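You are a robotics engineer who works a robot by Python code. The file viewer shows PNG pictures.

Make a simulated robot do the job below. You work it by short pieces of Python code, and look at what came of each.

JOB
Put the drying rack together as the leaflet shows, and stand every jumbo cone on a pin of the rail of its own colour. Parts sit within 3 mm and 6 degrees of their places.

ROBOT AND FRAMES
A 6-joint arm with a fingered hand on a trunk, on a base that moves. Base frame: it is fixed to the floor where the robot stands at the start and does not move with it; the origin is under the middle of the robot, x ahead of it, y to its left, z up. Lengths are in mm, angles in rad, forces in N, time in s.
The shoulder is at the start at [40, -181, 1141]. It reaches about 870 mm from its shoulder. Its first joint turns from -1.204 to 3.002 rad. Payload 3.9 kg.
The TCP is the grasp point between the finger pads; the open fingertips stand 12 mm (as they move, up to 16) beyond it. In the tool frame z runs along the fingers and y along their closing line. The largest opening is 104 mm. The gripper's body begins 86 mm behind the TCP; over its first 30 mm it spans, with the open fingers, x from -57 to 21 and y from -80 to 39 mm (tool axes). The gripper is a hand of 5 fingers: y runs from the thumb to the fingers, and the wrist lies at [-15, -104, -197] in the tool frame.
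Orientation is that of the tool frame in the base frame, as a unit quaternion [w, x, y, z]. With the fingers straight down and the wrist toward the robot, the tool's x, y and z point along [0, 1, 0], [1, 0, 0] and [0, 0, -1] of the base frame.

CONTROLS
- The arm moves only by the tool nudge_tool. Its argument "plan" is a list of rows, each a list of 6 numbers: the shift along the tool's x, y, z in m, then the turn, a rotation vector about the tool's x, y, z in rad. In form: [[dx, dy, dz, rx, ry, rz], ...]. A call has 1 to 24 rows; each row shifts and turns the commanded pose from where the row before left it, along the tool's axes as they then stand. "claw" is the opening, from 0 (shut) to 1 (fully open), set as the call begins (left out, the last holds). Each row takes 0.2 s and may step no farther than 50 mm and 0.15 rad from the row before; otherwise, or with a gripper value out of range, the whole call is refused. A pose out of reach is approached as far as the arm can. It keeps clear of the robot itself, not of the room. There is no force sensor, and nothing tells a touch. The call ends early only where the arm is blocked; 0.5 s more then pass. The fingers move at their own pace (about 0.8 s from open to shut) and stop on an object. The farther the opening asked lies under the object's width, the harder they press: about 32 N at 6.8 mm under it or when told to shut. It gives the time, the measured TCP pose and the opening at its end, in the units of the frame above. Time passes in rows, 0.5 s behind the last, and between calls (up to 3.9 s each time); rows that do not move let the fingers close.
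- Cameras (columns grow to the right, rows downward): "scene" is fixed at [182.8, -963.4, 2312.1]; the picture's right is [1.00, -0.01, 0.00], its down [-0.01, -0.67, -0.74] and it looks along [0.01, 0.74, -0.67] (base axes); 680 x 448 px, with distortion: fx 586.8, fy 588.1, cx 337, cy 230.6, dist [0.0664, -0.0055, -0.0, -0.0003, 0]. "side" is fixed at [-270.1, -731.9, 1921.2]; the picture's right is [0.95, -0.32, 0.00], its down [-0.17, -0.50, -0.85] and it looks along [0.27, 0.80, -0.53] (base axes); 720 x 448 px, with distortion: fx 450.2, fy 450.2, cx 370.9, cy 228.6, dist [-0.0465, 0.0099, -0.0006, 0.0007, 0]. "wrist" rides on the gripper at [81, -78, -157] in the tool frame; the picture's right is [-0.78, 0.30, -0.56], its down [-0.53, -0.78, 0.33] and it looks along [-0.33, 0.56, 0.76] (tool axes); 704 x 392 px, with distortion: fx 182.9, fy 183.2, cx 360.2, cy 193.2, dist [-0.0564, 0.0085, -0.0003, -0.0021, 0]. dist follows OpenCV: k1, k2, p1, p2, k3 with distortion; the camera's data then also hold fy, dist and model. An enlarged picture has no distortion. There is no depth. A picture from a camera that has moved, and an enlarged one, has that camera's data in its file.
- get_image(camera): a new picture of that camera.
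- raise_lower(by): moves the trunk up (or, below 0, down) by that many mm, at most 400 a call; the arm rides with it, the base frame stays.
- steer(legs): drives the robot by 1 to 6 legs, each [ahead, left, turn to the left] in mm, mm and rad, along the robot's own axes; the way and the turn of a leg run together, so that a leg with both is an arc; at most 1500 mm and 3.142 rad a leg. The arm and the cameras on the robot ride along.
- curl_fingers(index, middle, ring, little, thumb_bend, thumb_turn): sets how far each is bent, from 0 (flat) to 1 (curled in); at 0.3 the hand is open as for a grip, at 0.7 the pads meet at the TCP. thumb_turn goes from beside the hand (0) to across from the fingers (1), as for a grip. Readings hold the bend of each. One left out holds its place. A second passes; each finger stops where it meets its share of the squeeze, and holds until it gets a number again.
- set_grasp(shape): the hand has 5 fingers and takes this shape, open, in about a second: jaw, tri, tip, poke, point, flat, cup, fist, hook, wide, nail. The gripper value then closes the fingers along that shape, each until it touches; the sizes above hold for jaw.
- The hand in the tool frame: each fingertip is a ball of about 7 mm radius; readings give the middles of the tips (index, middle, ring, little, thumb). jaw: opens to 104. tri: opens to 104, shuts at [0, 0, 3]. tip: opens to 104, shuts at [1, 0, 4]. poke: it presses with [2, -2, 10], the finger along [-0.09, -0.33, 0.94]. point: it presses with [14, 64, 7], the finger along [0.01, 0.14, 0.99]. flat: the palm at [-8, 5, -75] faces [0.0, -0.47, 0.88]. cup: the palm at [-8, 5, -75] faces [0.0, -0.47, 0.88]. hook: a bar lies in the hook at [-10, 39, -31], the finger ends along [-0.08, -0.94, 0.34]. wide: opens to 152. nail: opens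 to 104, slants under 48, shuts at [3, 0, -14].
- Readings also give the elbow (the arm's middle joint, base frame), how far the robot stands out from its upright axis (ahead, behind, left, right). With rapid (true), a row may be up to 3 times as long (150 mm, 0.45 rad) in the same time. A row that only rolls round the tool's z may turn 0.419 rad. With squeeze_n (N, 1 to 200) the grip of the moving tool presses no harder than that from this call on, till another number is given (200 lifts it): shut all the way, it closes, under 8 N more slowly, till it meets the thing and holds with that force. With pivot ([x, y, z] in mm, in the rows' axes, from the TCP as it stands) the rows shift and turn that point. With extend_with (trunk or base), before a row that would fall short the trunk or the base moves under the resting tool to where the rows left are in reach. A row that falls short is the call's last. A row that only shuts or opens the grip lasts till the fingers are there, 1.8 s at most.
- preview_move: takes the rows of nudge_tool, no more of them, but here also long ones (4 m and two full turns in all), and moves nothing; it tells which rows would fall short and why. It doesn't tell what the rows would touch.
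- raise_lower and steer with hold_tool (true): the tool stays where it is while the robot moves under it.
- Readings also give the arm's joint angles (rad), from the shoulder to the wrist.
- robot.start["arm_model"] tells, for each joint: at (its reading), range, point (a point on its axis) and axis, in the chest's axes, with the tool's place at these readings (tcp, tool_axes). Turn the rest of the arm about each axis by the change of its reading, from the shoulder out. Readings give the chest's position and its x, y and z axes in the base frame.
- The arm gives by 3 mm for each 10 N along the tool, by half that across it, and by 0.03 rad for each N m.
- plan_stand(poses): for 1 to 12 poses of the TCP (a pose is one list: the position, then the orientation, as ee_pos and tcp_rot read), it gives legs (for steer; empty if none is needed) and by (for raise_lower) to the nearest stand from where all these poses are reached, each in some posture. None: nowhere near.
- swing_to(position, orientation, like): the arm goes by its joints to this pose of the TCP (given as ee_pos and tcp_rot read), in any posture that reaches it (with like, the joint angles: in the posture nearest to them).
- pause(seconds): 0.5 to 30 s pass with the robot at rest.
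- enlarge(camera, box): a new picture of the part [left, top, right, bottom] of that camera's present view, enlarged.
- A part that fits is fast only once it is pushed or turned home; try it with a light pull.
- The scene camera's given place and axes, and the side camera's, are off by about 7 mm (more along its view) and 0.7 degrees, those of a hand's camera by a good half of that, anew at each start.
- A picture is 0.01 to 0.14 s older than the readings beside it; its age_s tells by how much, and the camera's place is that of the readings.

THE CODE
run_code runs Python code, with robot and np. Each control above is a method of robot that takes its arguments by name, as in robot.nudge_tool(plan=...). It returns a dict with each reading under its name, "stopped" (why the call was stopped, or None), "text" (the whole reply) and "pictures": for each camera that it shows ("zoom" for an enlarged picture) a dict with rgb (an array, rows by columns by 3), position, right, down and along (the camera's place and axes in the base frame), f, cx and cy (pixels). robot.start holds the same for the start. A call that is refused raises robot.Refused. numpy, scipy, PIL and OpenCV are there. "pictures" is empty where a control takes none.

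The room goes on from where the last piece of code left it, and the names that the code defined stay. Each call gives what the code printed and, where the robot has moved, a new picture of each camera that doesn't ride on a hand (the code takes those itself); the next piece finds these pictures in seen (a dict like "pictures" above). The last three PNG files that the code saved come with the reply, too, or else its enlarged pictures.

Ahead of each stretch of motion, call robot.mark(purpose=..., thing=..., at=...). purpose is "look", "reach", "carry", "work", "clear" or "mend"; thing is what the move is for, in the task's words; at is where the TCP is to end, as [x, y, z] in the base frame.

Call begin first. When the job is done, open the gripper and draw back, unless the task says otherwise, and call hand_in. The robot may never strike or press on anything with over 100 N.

Request:
begin()

```text
The code runs in /workdir/runs/start0.
time: 0.0
ee_pos: [387.8, -203.7, 938.4]
tcp_rot: [-0.001, 0.707, 0.708, -0.001]
grip_width: 103.5
shape: jaw
bend: [0.3, 0.3, 0.3, 0.3, 0.3, 0.97]
fingertips: [[6.0, 57.8, 2.5], [-10.9, 59.2, 4.7], [-27.8, 58.9, 0.5], [-42.9, 56.7, -18.8], [-0.1, -59.2, 2.2]]
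joint angles: [0.518, 0.763, 0.0, 2.409, -2.337, 1.943, -2.559]
elbow: [159.4, -409.2, 932.4]
trunk travel left (down, up): [-250.0, 207.0]
robot x, y, heading: [2.8, -0.2, -0.001]
stands out: [464.0, 284.0, 284.0, 492.0]
chest position: [0.9, -3.4, 1144.1]
chest axes: [[0.9934, 0.0003, -0.1143], [0.0, 1.0, 0.003], [0.1143, -0.0029, 0.9934]]
at 0 s; pictures: scene, side
```

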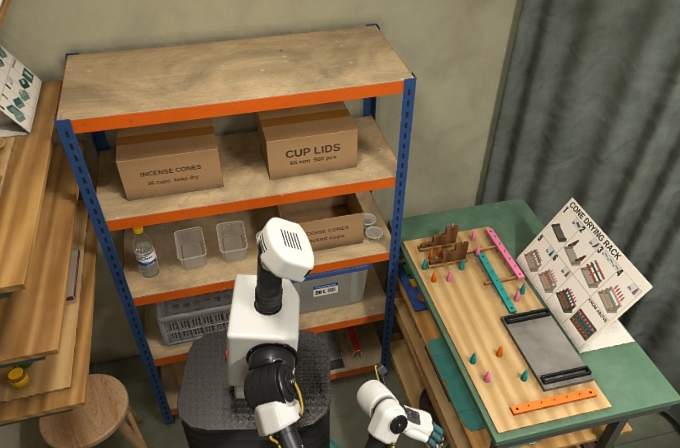

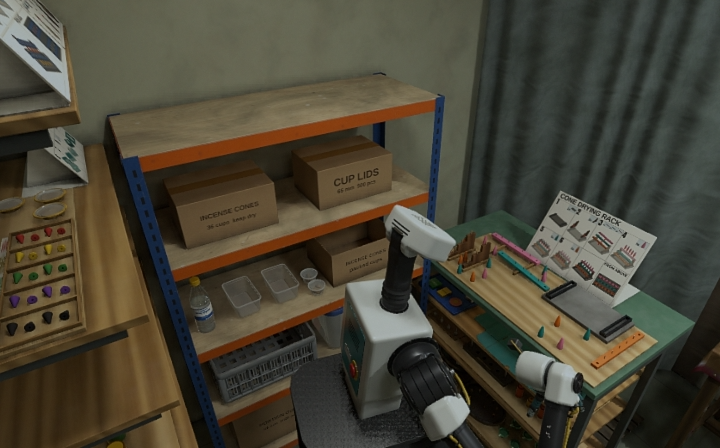

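```python
from PIL import Image
import cv2, json
print(robot.start.keys())
print(robot.start["arm_model"])
def save(p,name):
    Image.fromarray(p['rgb'].astype(np.uint8)).save(name)
r=robot.enlarge(camera='scene', box=[510,190,660,360]); z1=r['pictures']['zoom']; print(z1['rgb'].shape, {k:v for k,v in z1.items() if k!='rgb'})
r=robot.enlarge(camera='side', box=[520,180,670,310]); z2=r['pictures']['zoom']
r=robot.enlarge(camera='scene', box=[400,200,640,440]); z3=r['pictures']['zoom']
```

```text
dict_keys(['stopped', 'text', 'time', 'ee_pos', 'tcp_rot', 'grip_width', 'shape', 'bend', 'fingertips', 'joint angles', 'elbow', 'trunk travel left (down, up)', 'robot x, y, heading', 'stands out', 'chest position', 'chest axes', 'pictures', 'arm_model'])
{'at': [0.51854, 0.76236, 0.0, 2.4089, -2.33682, 1.94325, -2.55883], 'range': [[-1.15192, 2.96706], [-0.40143, 2.56563], [0.0, 0.0], [0.03491, 2.51327], [-2.86234, 2.86234], [-2.00713, 2.00713], [-3.00197, 3.00197]], 'point': [[38.6, -108.2, 1.3], [38.5, -177.9, 1.5], [74.2, -246.7, -60.6], [183.3, -407.1, -190.8], [240.1, -370.9, -114.9], [280.1, -213.2, 25.8], [317.9, -213.3, -14.1]], 'axis': [[-0.0003, -1.0, 0.0029], [-0.868, -0.0012, -0.4966], [0.0, 0.0, 0.0], [-0.3432, -0.7214, 0.6015], [0.3138, 0.5156, 0.7973], [-0.4, 0.8333, -0.3815], [0.6879, -0.002, -0.7258]], 'slides': [False, False, False, False, False, False, False], 'tcp': [406.1, -198.7, -158.4], 'tool_axes': [[-0.0007, 1.0, -0.0034], [0.9936, 0.0011, 0.1126], [0.1126, -0.0033, -0.9936]]}
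(449, 680, 3) {'position': array([ 182.8, -963.4, 2312.1]), 'right': array([ 0.9999, -0.0112,  0.    ]), 'down': array([-0.0075, -0.667 , -0.745 ]), 'along': array([ 0.0083,  0.745 , -0.667 ]), 'f': 1565.7, 'cx': -247.1, 'cy': 107.4, 'age_s': 0.107}
at 0 s; pictures: 002_zoom.png, 003_zoom.png, 004_zoom.png
```

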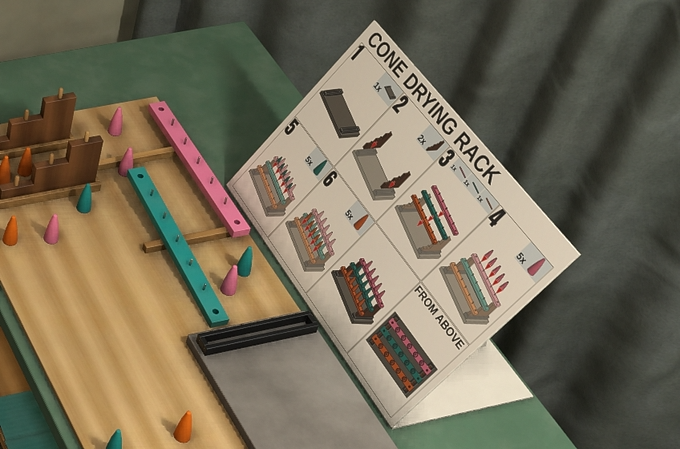

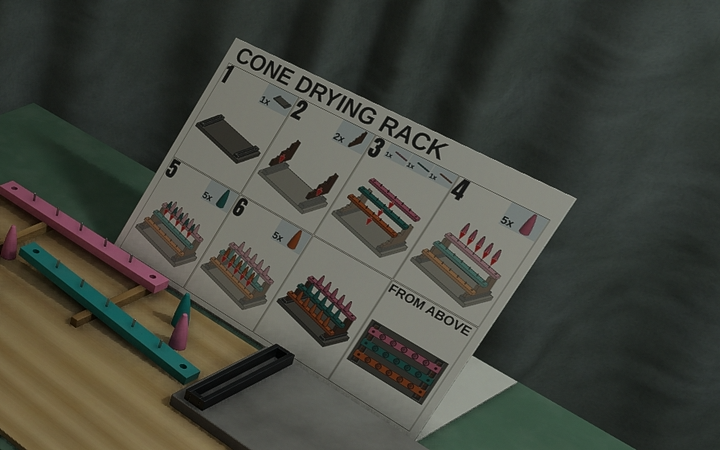

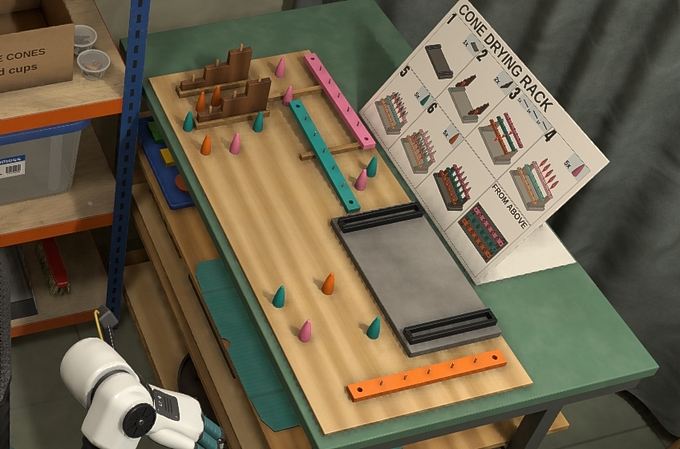

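```python
def zoom(cam,box,name=None,scale=2):
    r=robot.enlarge(camera=cam, box=list(box)); z=r['pictures']['zoom']
    if name:
        im=Image.fromarray(z['rgb'].astype(np.uint8)); im=im.resize((int(im.width*scale),int(im.height*scale)),Image.LANCZOS); im.save(name)
    return z
a=zoom('scene',[535,212,625,272],'a.png')
b=zoom('scene',[560,245,650,310],'b.png')
c=zoom('scene',[535,280,625,350],'c.png')
```

```text
at 0 s; pictures: a.png, b.png, c.png
```

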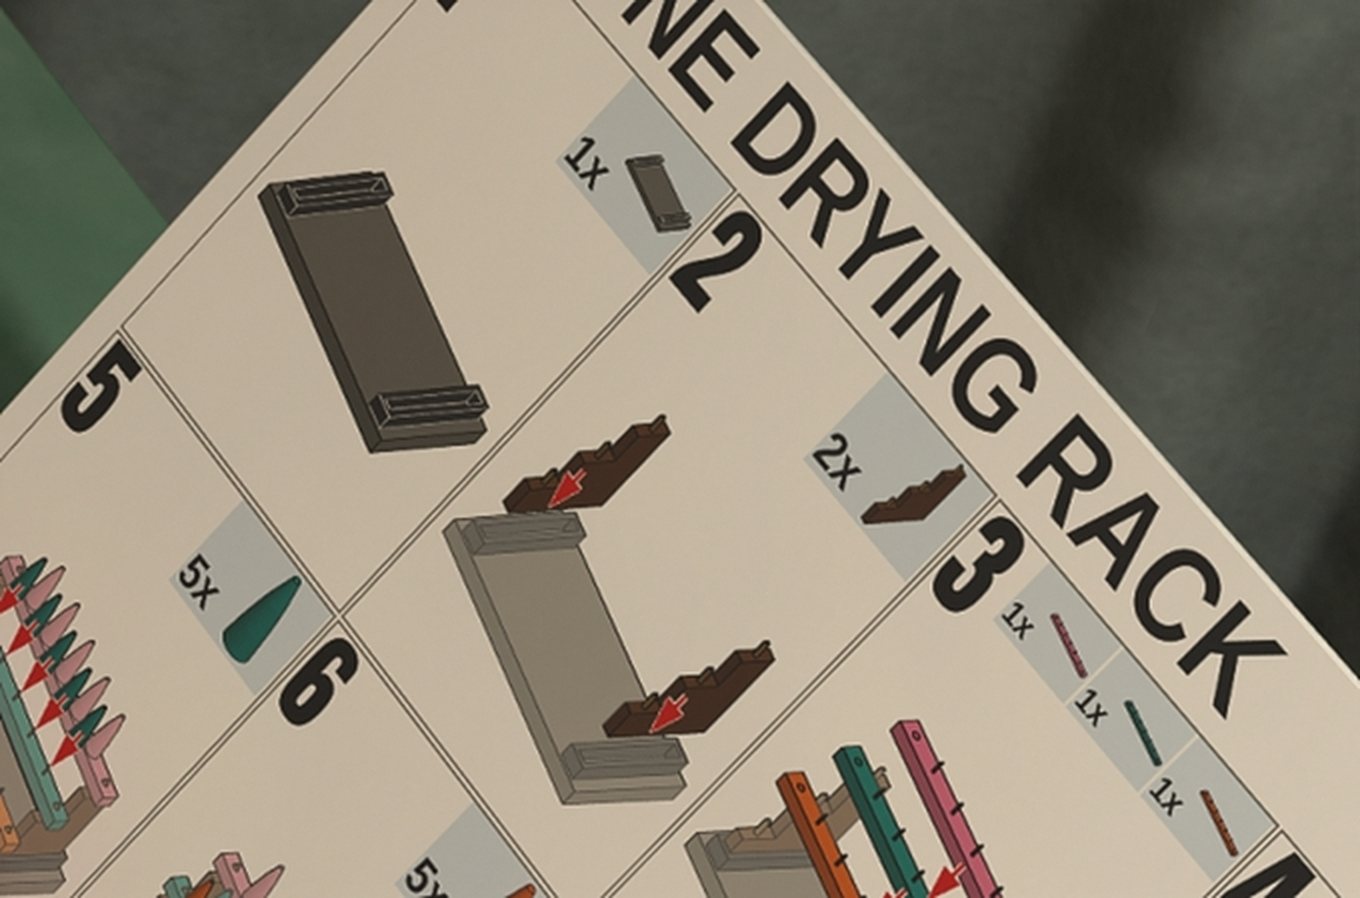

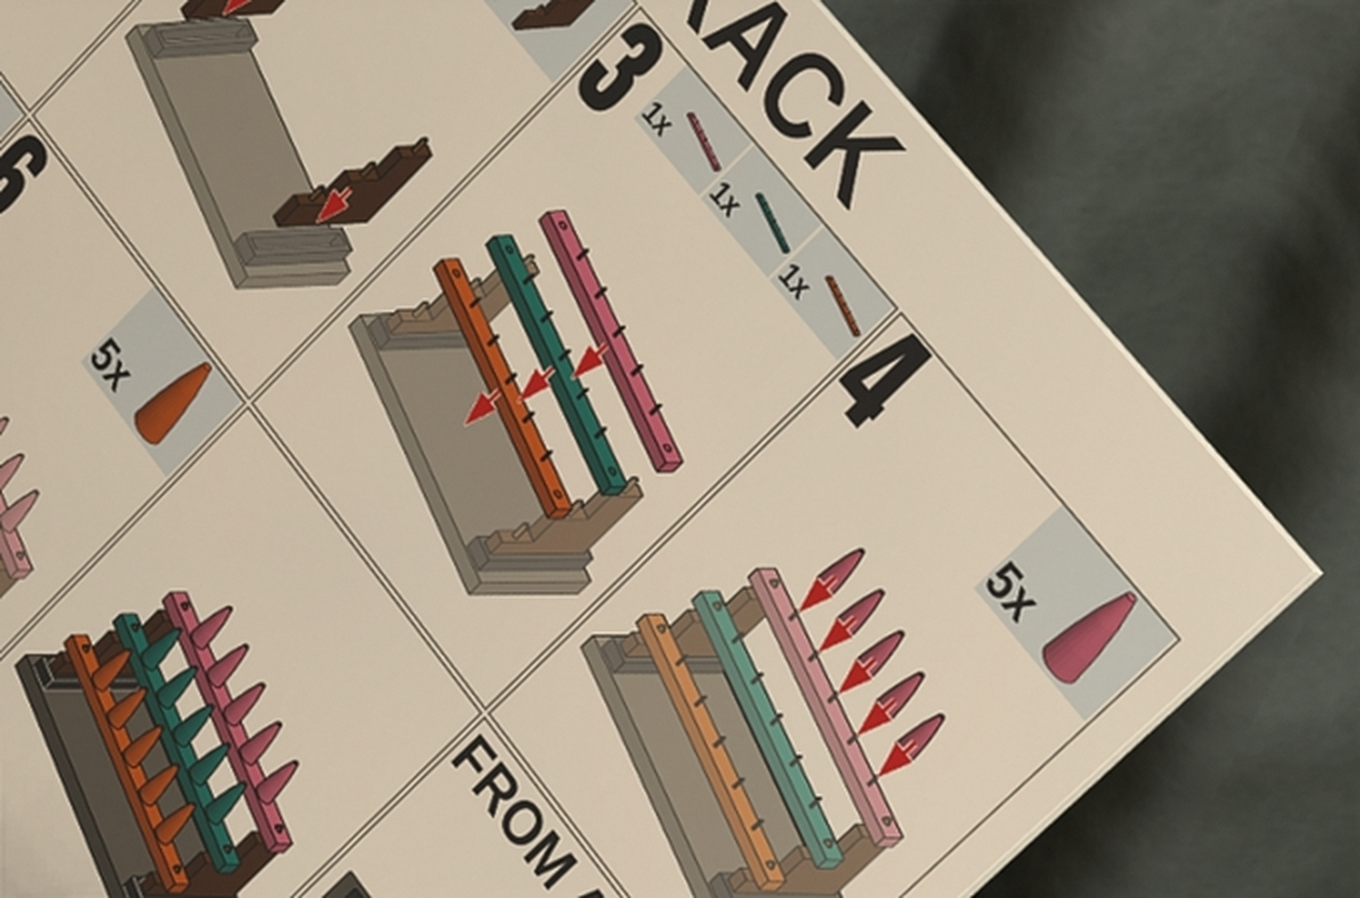

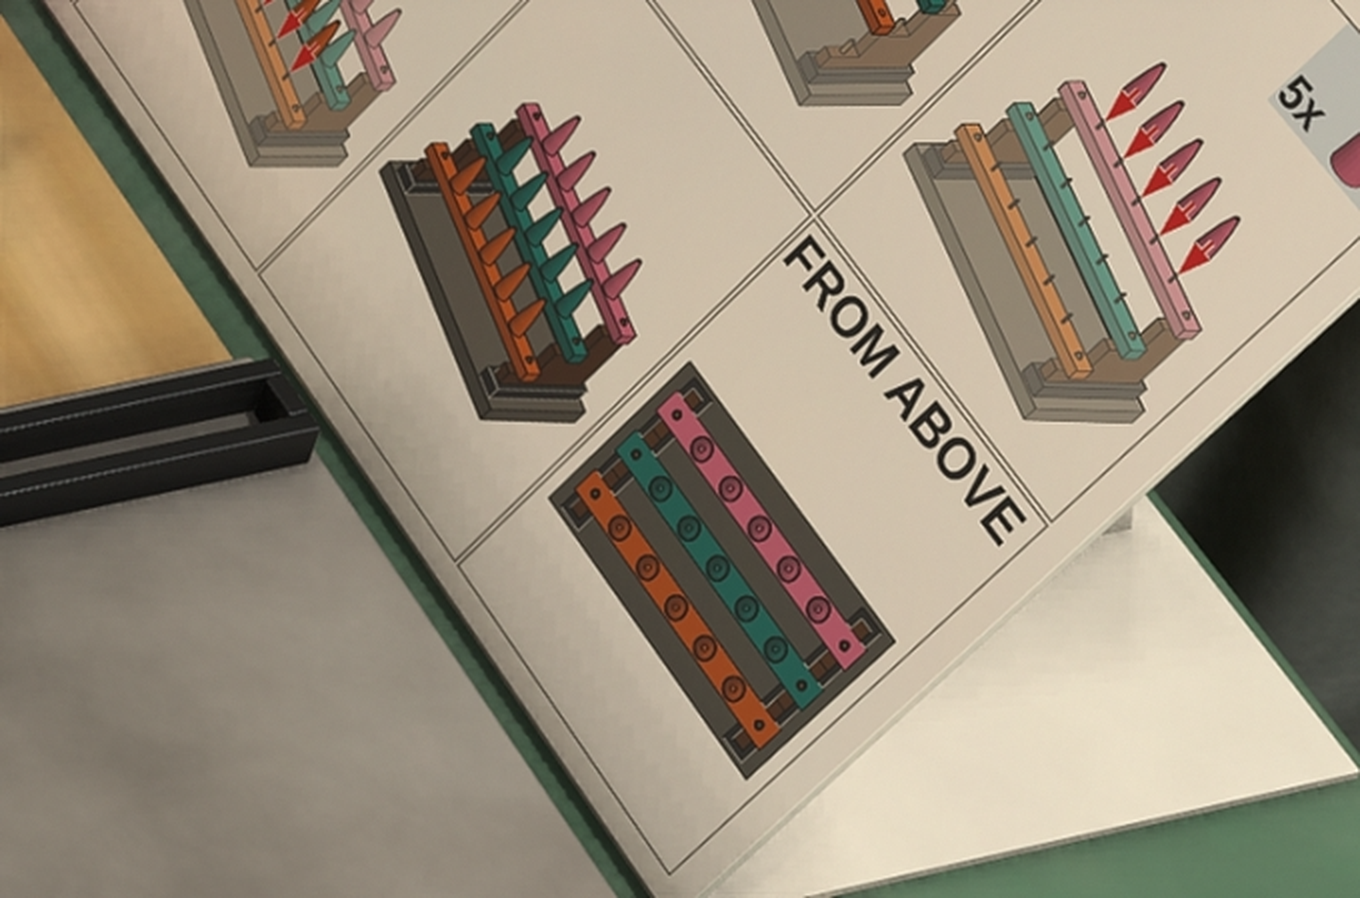

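```python
a=zoom('scene',[405,215,505,290],'a.png')
b=zoom('side',[435,222,535,290],'b.png')
c=zoom('scene',[460,220,560,330],'c.png')
```

```text
at 0 s; pictures: a.png, b.png, c.png
```

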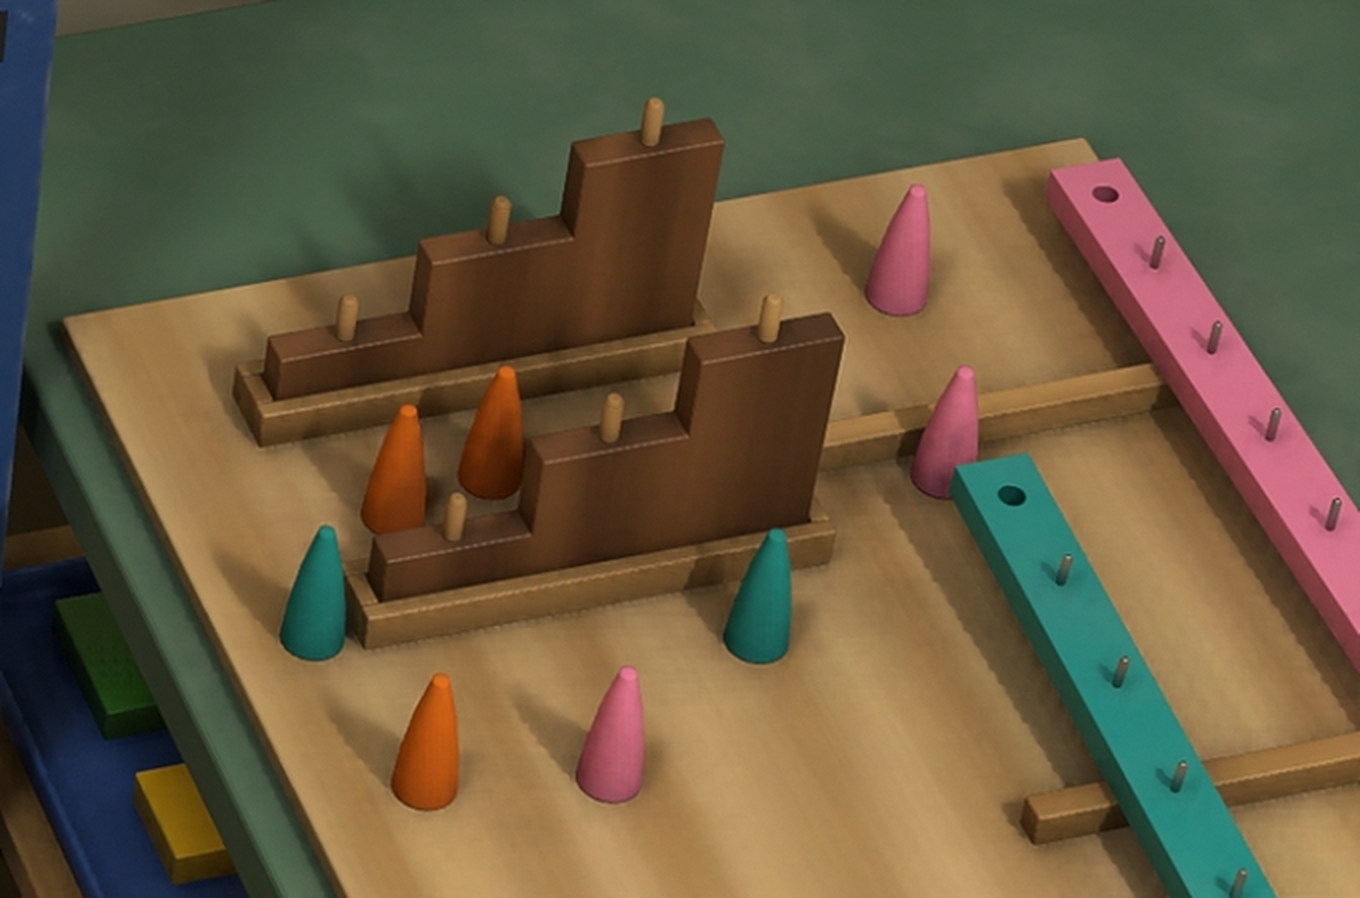

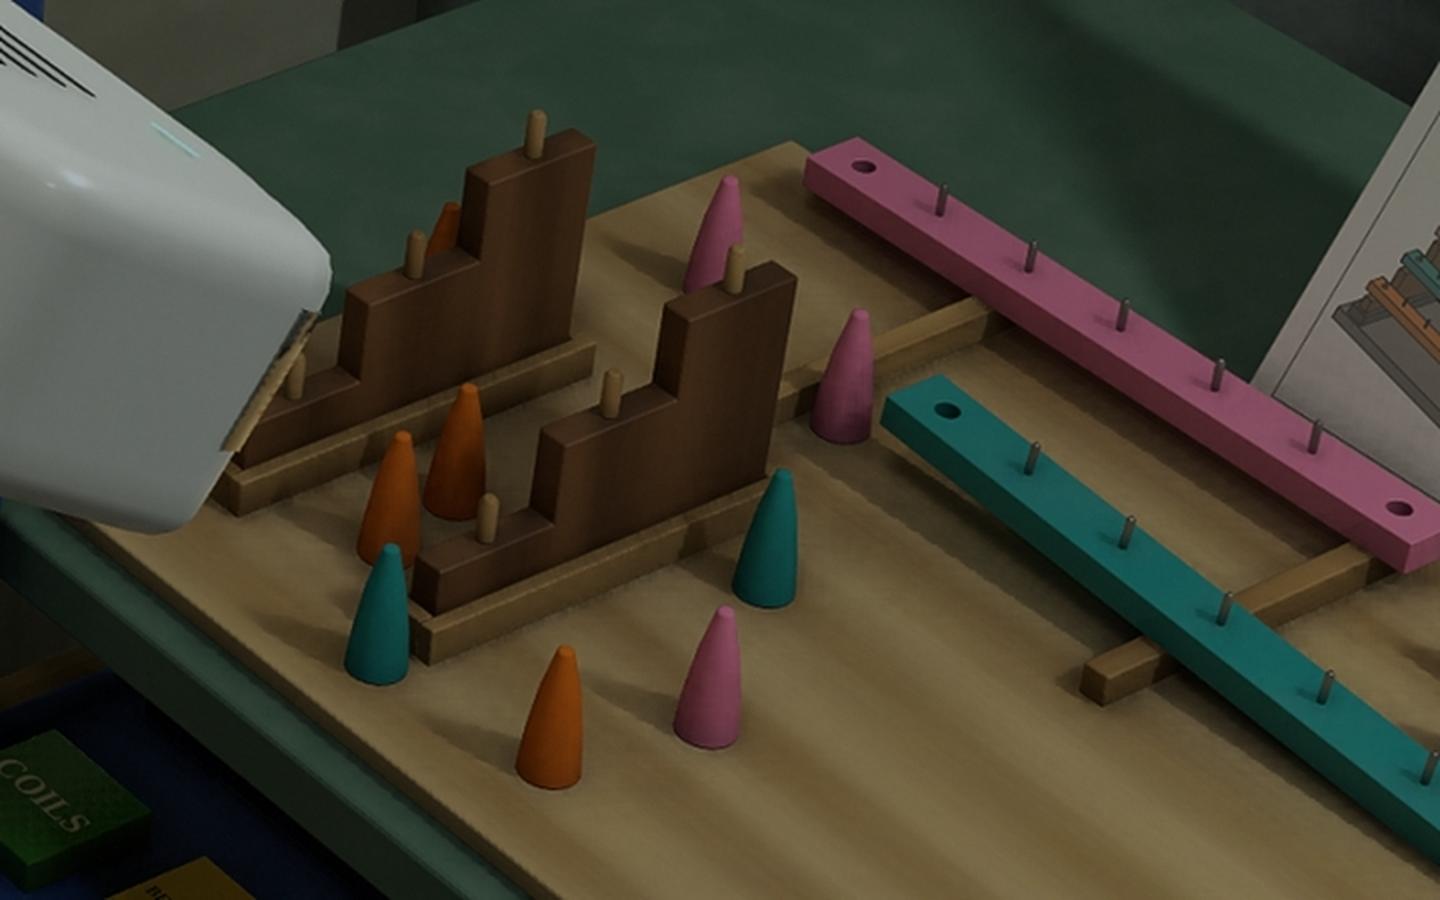

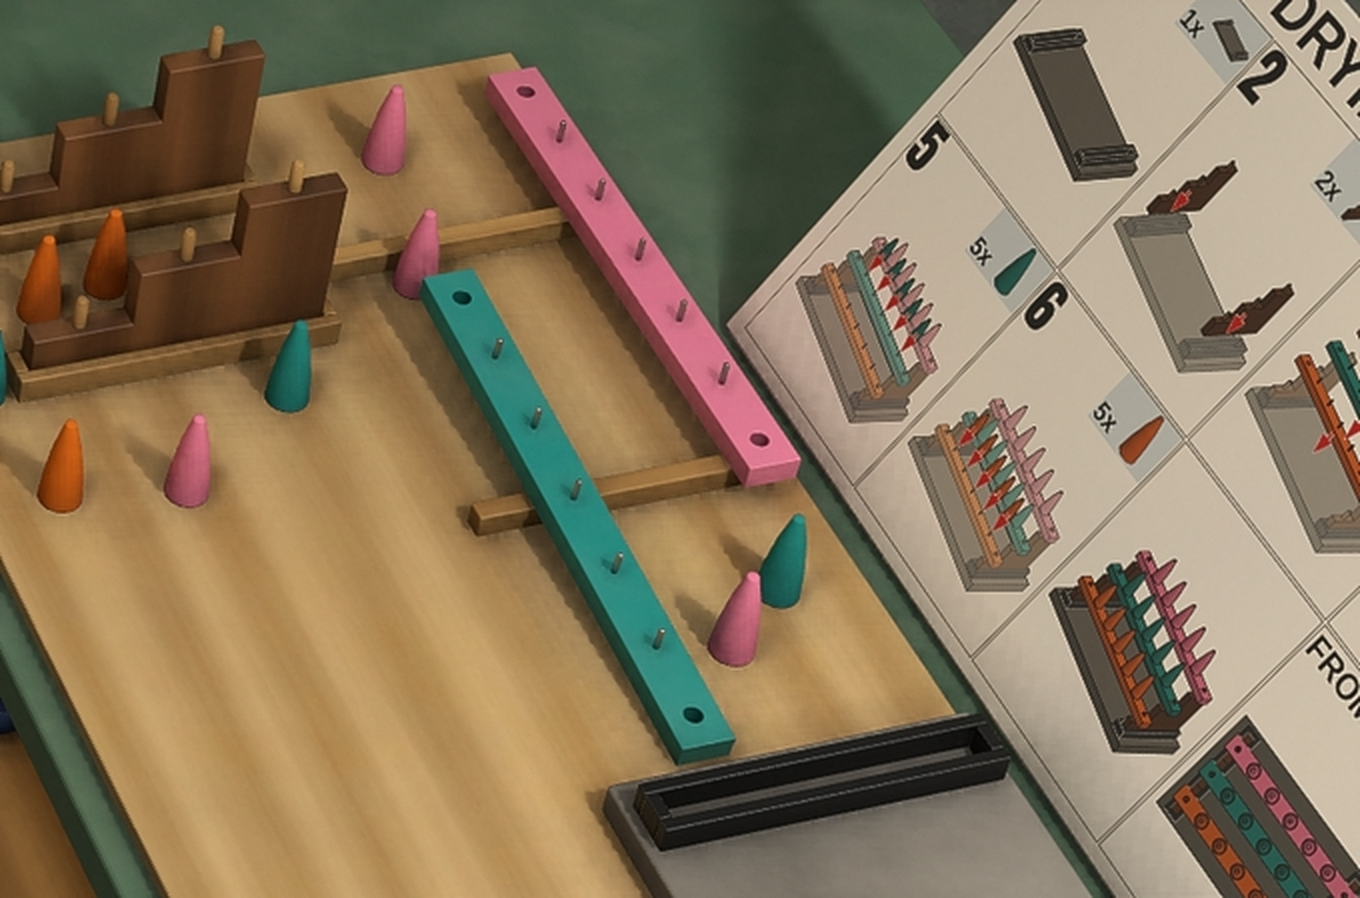

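```python
a=zoom('scene',[460,300,620,425],'a.png')
b=zoom('side',[520,270,660,380],'b.png')
c=robot.get_image(camera='wrist')['pictures']['wrist']; Image.fromarray(c['rgb']).resize((1408,784),Image.LANCZOS).save('c.png')
print({k:v for k,v in c.items() if k!='rgb'})
```

```text
{'position': array([ 311.6, -123.3, 1095.6]), 'right': array([ 0.2975, -0.7768,  0.555 ]), 'down': array([-0.777 , -0.5349, -0.3321]), 'along': array([ 0.5548, -0.3324, -0.7627]), 'f': 182.9, 'cx': 360.2, 'cy': 193.2, 'fy': 183.2, 'dist': array([-0.0564,  0.0085, -0.0003, -0.0021,  0.    ]), 'model': 'radial', 'age_s': 0.098}
at 0 s; pictures: a.png, b.png, c.png
```

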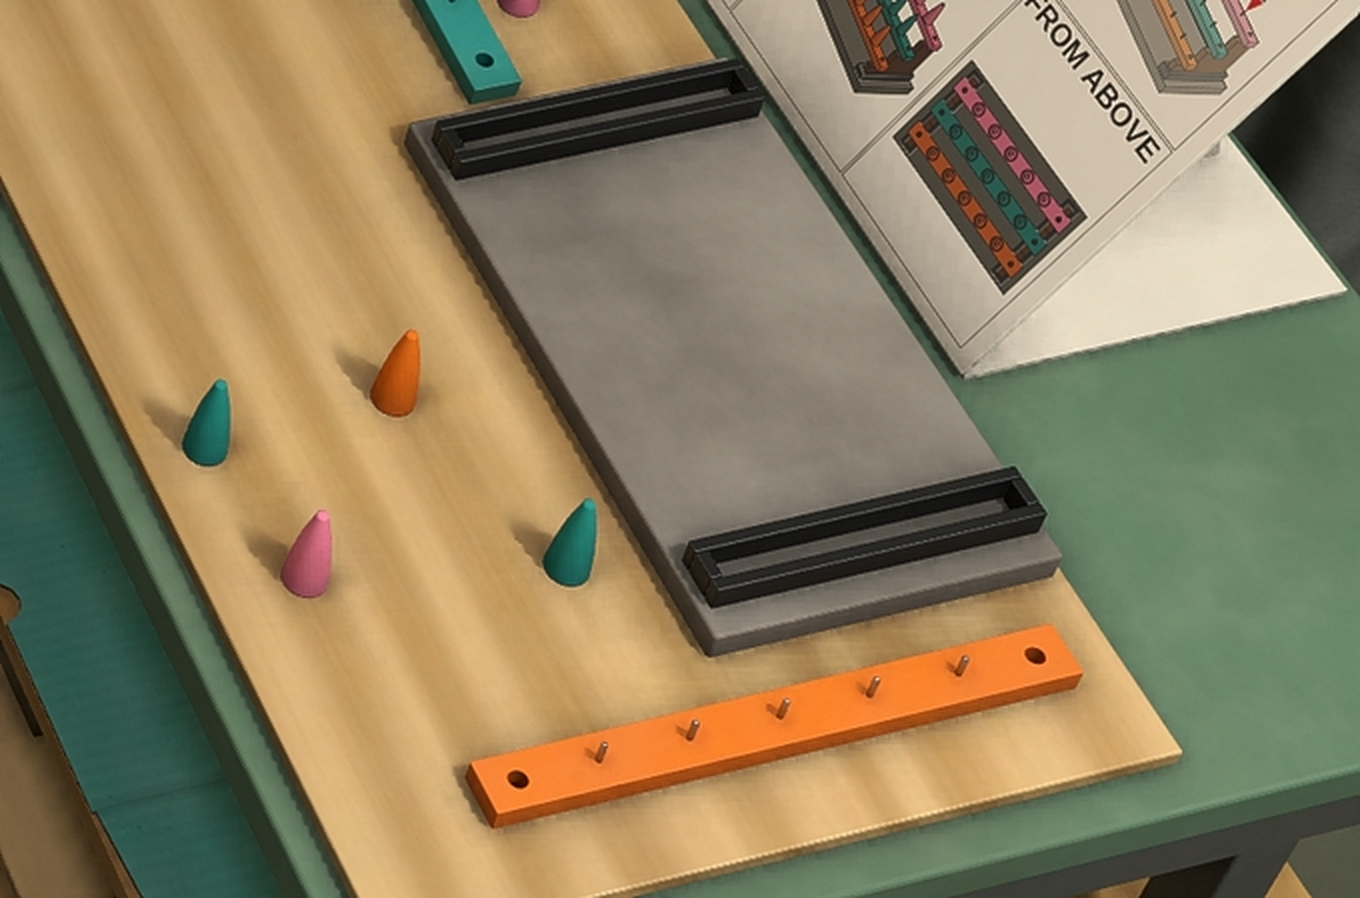

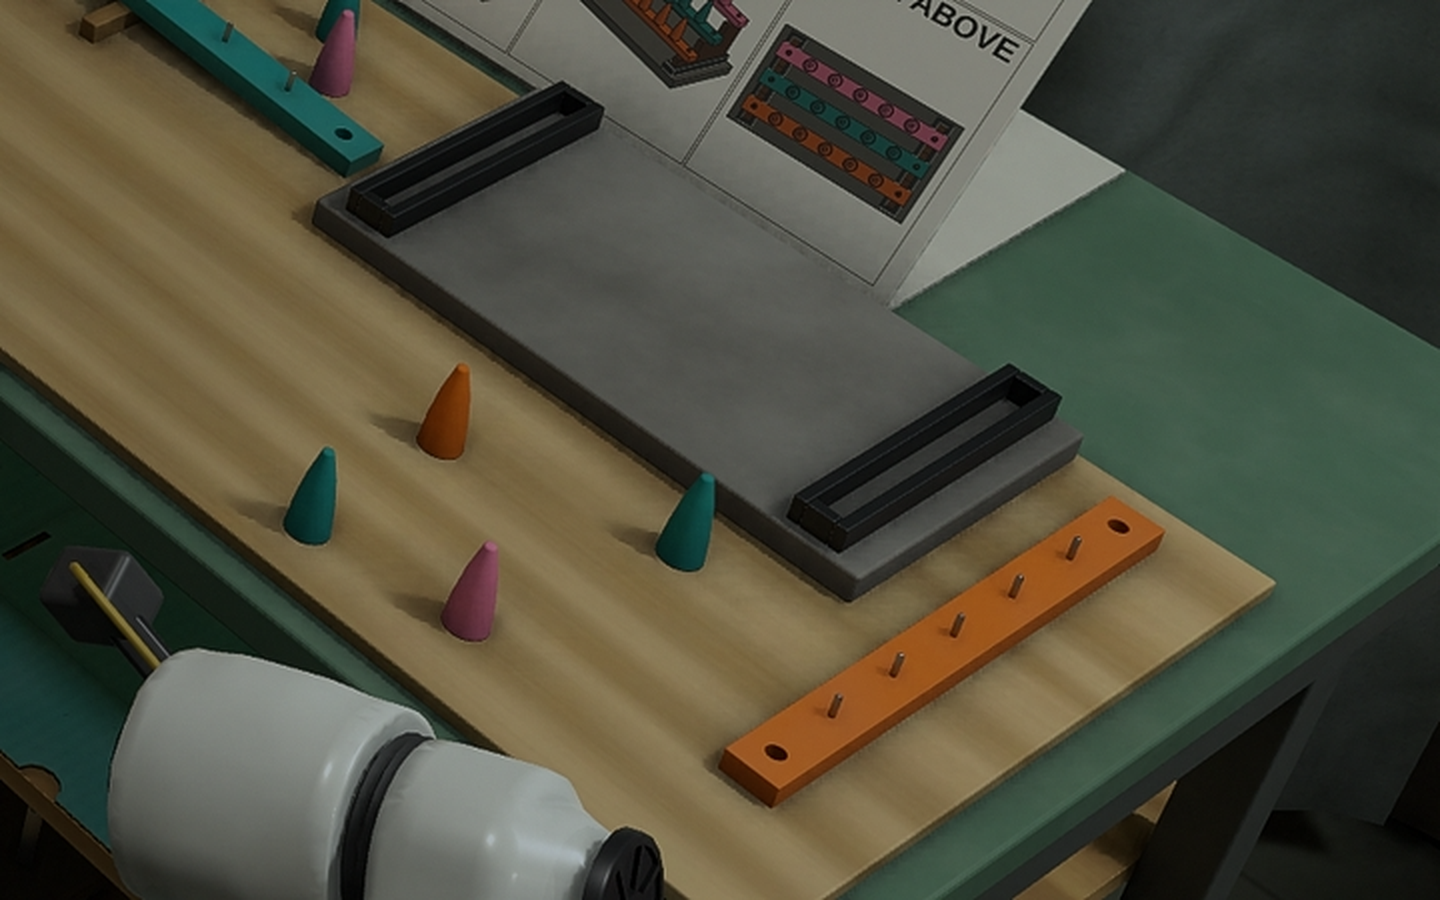

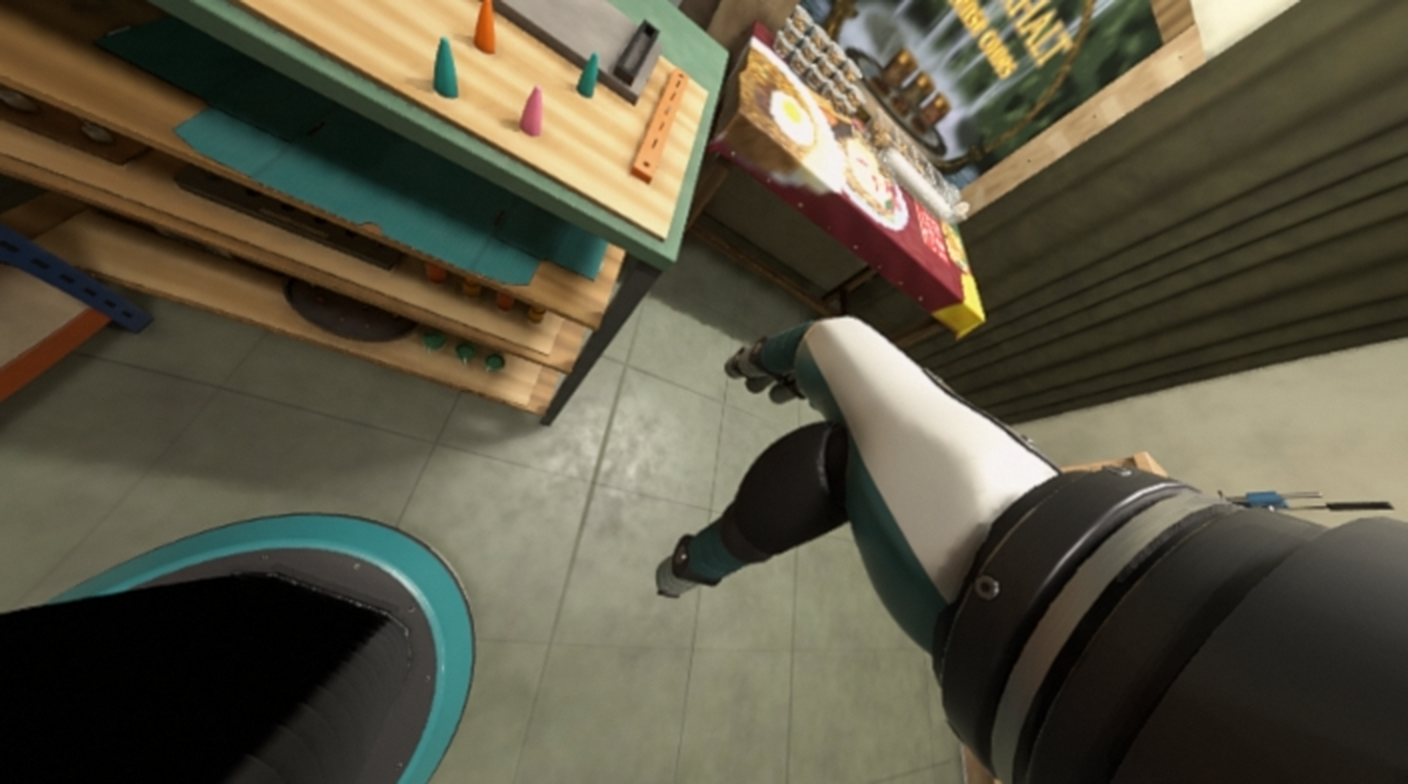

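```python
import pickle, os
from scipy.optimize import least_squares
from scipy.spatial.transform import Rotation as Rot
from scipy import ndimage as ndi
def Z(cam,cx,cy,k=6.0):
    W,H={'scene':(680,448),'side':(720,448),'wrist':(704,392)}[cam]
    w,h=W/k,H/k
    l=min(max(cx-w/2,0),W-w); t=min(max(cy-h/2,0),H-h)
    r=robot.enlarge(camera=cam, box=[l,t,l+w,t+h]); z=r['pictures']['zoom']; z['cam']=cam
    return z
def mosaic(cam,box,k=6.0):
    # undistorted mosaic in a common pinhole frame
    W,H={'scene':(680,448),'side':(720,448),'wrist':(704,392)}[cam]
    w,h=W/k,H/k
    nx=max(1,int(np.ceil((box[2]-box[0]-w)/(w*0.9)))+1); ny=max(1,int(np.ceil((box[3]-box[1]-h)/(h*0.88)))+1)
    xs=np.linspace(box[0]+w/2,box[2]-w/2,nx) if nx>1 else [(box[0]+box[2])/2]
    ys=np.linspace(box[1]+h/2,box[3]-h/2,ny) if ny>1 else [(box[1]+box[3])/2]
    T=[Z(cam,x,y,k) for y in ys for x in xs]
    return T
T1=mosaic('scene',[398,212,622,430]); T2=mosaic('side',[428,215,668,395])
for t in T1+T2: print(t['cam'],t['rgb'].shape,t['f'],t['cx'],t['cy'],t['position'],t['right'],t['along'])
```

```text
scene (449, 680, 3) 3541.8 -367.3 111.7 [ 182.8 -963.4 2312.1] [ 0.9999 -0.0112  0.    ] [ 0.0083  0.745  -0.667 ]
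scene (449, 680, 3) 3545.7 -697.8 111.8 [ 182.8 -963.4 2312.1] [ 0.9999 -0.0112  0.    ] [ 0.0083  0.745  -0.667 ]
scene (449, 680, 3) 3557.5 -1029.2 111.7 [ 182.8 -963.4 2312.1] [ 0.9999 -0.0112  0.    ] [ 0.0083  0.745  -0.667 ]
scene (449, 680, 3) 3545.7 -367.6 -175.4 [ 182.8 -963.4 2312.1] [ 0.9999 -0.0112  0.    ] [ 0.0083  0.745  -0.667 ]
scene (449, 680, 3) 3549.6 -698.5 -174.6 [ 182.8 -963.4 2312.1] [ 0.9999 -0.0112  0.    ] [ 0.0083  0.745  -0.667 ]
scene (449, 680, 3) 3553.6 -1026.6 -173.8 [ 182.8 -963.4 2312.1] [ 0.9999 -0.0112  0.    ] [ 0.0083  0.745  -0.667 ]
scene (449, 680, 3) 3549.5 -367.4 -461.7 [ 182.8 -963.4 2312.1] [ 0.9999 -0.0112  0.    ] [ 0.0083  0.745  -0.667 ]
scene (449, 680, 3) 3549.6 -697.0 -460.1 [ 182.8 -963.4 2312.1] [ 0.9999 -0.0112  0.    ] [ 0.0083  0.745  -0.667 ]
scene (449, 680, 3) 3549.6 -1023.4 -457.6 [ 182.8 -963.4 2312.1] [ 0.9999 -0.0112  0.    ] [ 0.0083  0.745  -0.667 ]
scene (449, 680, 3) 3552.0 -366.6 -746.5 [ 182.8 -963.4 2312.1] [ 0.9999 -0.0112  0.    ] [ 0.0083  0.745  -0.667 ]
scene (449, 680, 3) 3553.6 -696.1 -744.4 [ 182.8 -963.4 2312.1] [ 0.9999 -0.0112  0.    ] [ 0.0083  0.745  -0.667 ]
scene (449, 680, 3) 3553.6 -1022.2 -740.9 [ 182.8 -963.4 2312.1] [ 0.9999 -0.0112  0.    ] [ 0.0083  0.745  -0.667 ]
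side (450, 720, 3) 2673.7 -339.4 82.4 [-270.1 -731.9 1921.2] [ 0.947  -0.3212  0.    ] [ 0.2719  0.8016 -0.5325]
side (450, 720, 3) 2641.7 -688.7 83.4 [-270.1 -731.9 1921.2] [ 0.947  -0.3212  0.    ] [ 0.2719  0.8016 -0.5325]
side (450, 720, 3) 2603.3 -1030.4 84.2 [-270.1 -731.9 1921.2] [ 0.947  -0.3212  0.    ] [ 0.2719  0.8016 -0.5325]
side (450, 720, 3) 2666.1 -338.4 -231.2 [-270.1 -731.9 1921.2] [ 0.947  -0.3212  0.    ] [ 0.2719  0.8016 -0.5325]
side (450, 720, 3) 2634.3 -687.3 -227.8 [-270.1 -731.9 1921.2] [ 0.947  -0.3212  0.    ] [ 0.2719  0.8016 -0.5325]
side (450, 720, 3) 2594.3 -1027.4 -223.6 [-270.1 -731.9 1921.2] [ 0.947  -0.3212  0.    ] [ 0.2719  0.8016 -0.5325]
side (450, 720, 3) 2644.0 -334.6 -540.3 [-270.1 -731.9 1921.2] [ 0.947  -0.3212  0.    ] [ 0.2719  0.8016 -0.5325]
side (450, 720, 3) 2617.5 -683.3 -535.9 [-270.1 -731.9 1921.2] [ 0.947  -0.3212  0.    ] [ 0.2719  0.8016 -0.5325]
side (450, 720, 3) 2580.0 -1023.2 -529.0 [-270.1 -731.9 1921.2] [ 0.947  -0.3212  0.    ] [ 0.2719  0.8016 -0.5325]
at 0 s; pictures: 032_zoom.png, 033_zoom.png, 034_zoom.png
```

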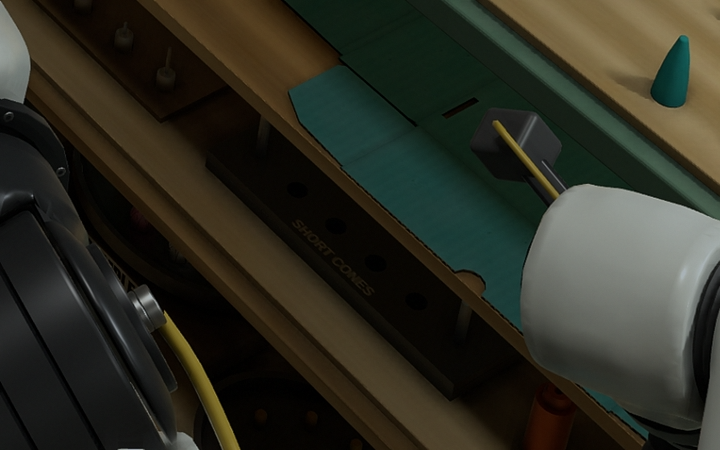

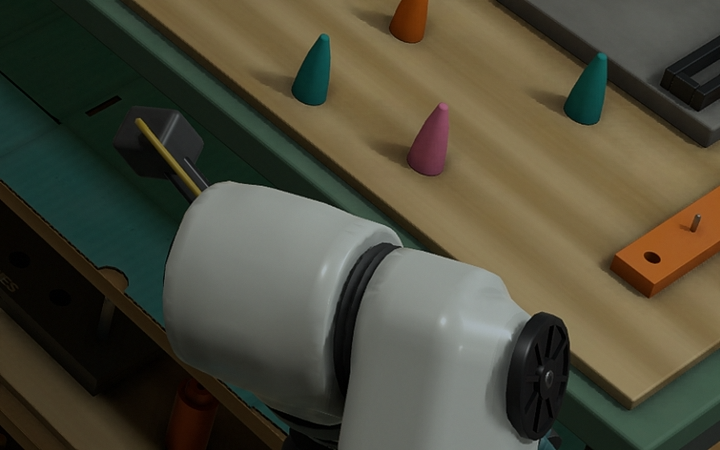

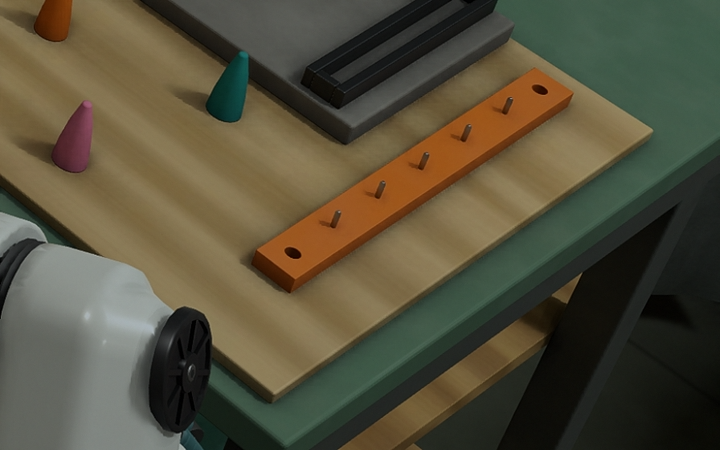

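```python
def stitch(T,f=None):
    f=f or T[0]['f']
    lo=np.array([1e9,1e9]);hi=-lo
    for t in T:
        h,w=t['rgb'].shape[:2]
        lo=np.minimum(lo,[(0-t['cx'])/t['f'],(0-t['cy'])/t['f']]); hi=np.maximum(hi,[(w-1-t['cx'])/t['f'],(h-1-t['cy'])/t['f']])
    cx,cy=-np.floor(lo*f); W,H=(np.ceil(hi*f)+[cx,cy]).astype(int)
    acc=np.zeros((H,W,3),np.float32); wt=np.zeros((H,W),np.float32)
    for t in T:
        h,w=t['rgb'].shape[:2]; s=f/t['f']
        M=np.array([[s,0,cx-s*t['cx']],[0,s,cy-s*t['cy']]])
        yy,xx=np.mgrid[:h,:w]; m=np.clip(np.minimum(np.minimum(xx,w-1-xx),np.minimum(yy,h-1-yy))-2,0,40).astype(np.float32)
        mw=cv2.warpAffine(m,M,(W,H)); iw=cv2.warpAffine(t['rgb'].astype(np.float32),M,(W,H),flags=cv2.INTER_CUBIC)
        acc+=iw*mw[...,None]; wt+=mw
    out=np.clip(acc/np.maximum(wt,1e-6)[...,None],0,255).astype(np.uint8)
    p={k:T[0][k] for k in ['position','right','down','along','cam']}; p.update(rgb=out,f=f,cx=cx,cy=cy)
    return p
S0=stitch(T1,3550); D0=stitch(T2,2650)
print(S0['rgb'].shape,D0['rgb'].shape,S0['cx'],S0['cy'],D0['cx'],D0['cy'])
D0b=dict(D0); 
Image.fromarray(S0['rgb']).save('a.png'); Image.fromarray(np.clip((D0['rgb']/255.)**0.7*280,0,255).astype(np.uint8)).save('b.png')
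```

```text
(1306, 1339, 3) (1091, 1455, 3) -366.0 112.0 -335.0 86.0
at 0 s; pictures: a.png, b.png
```

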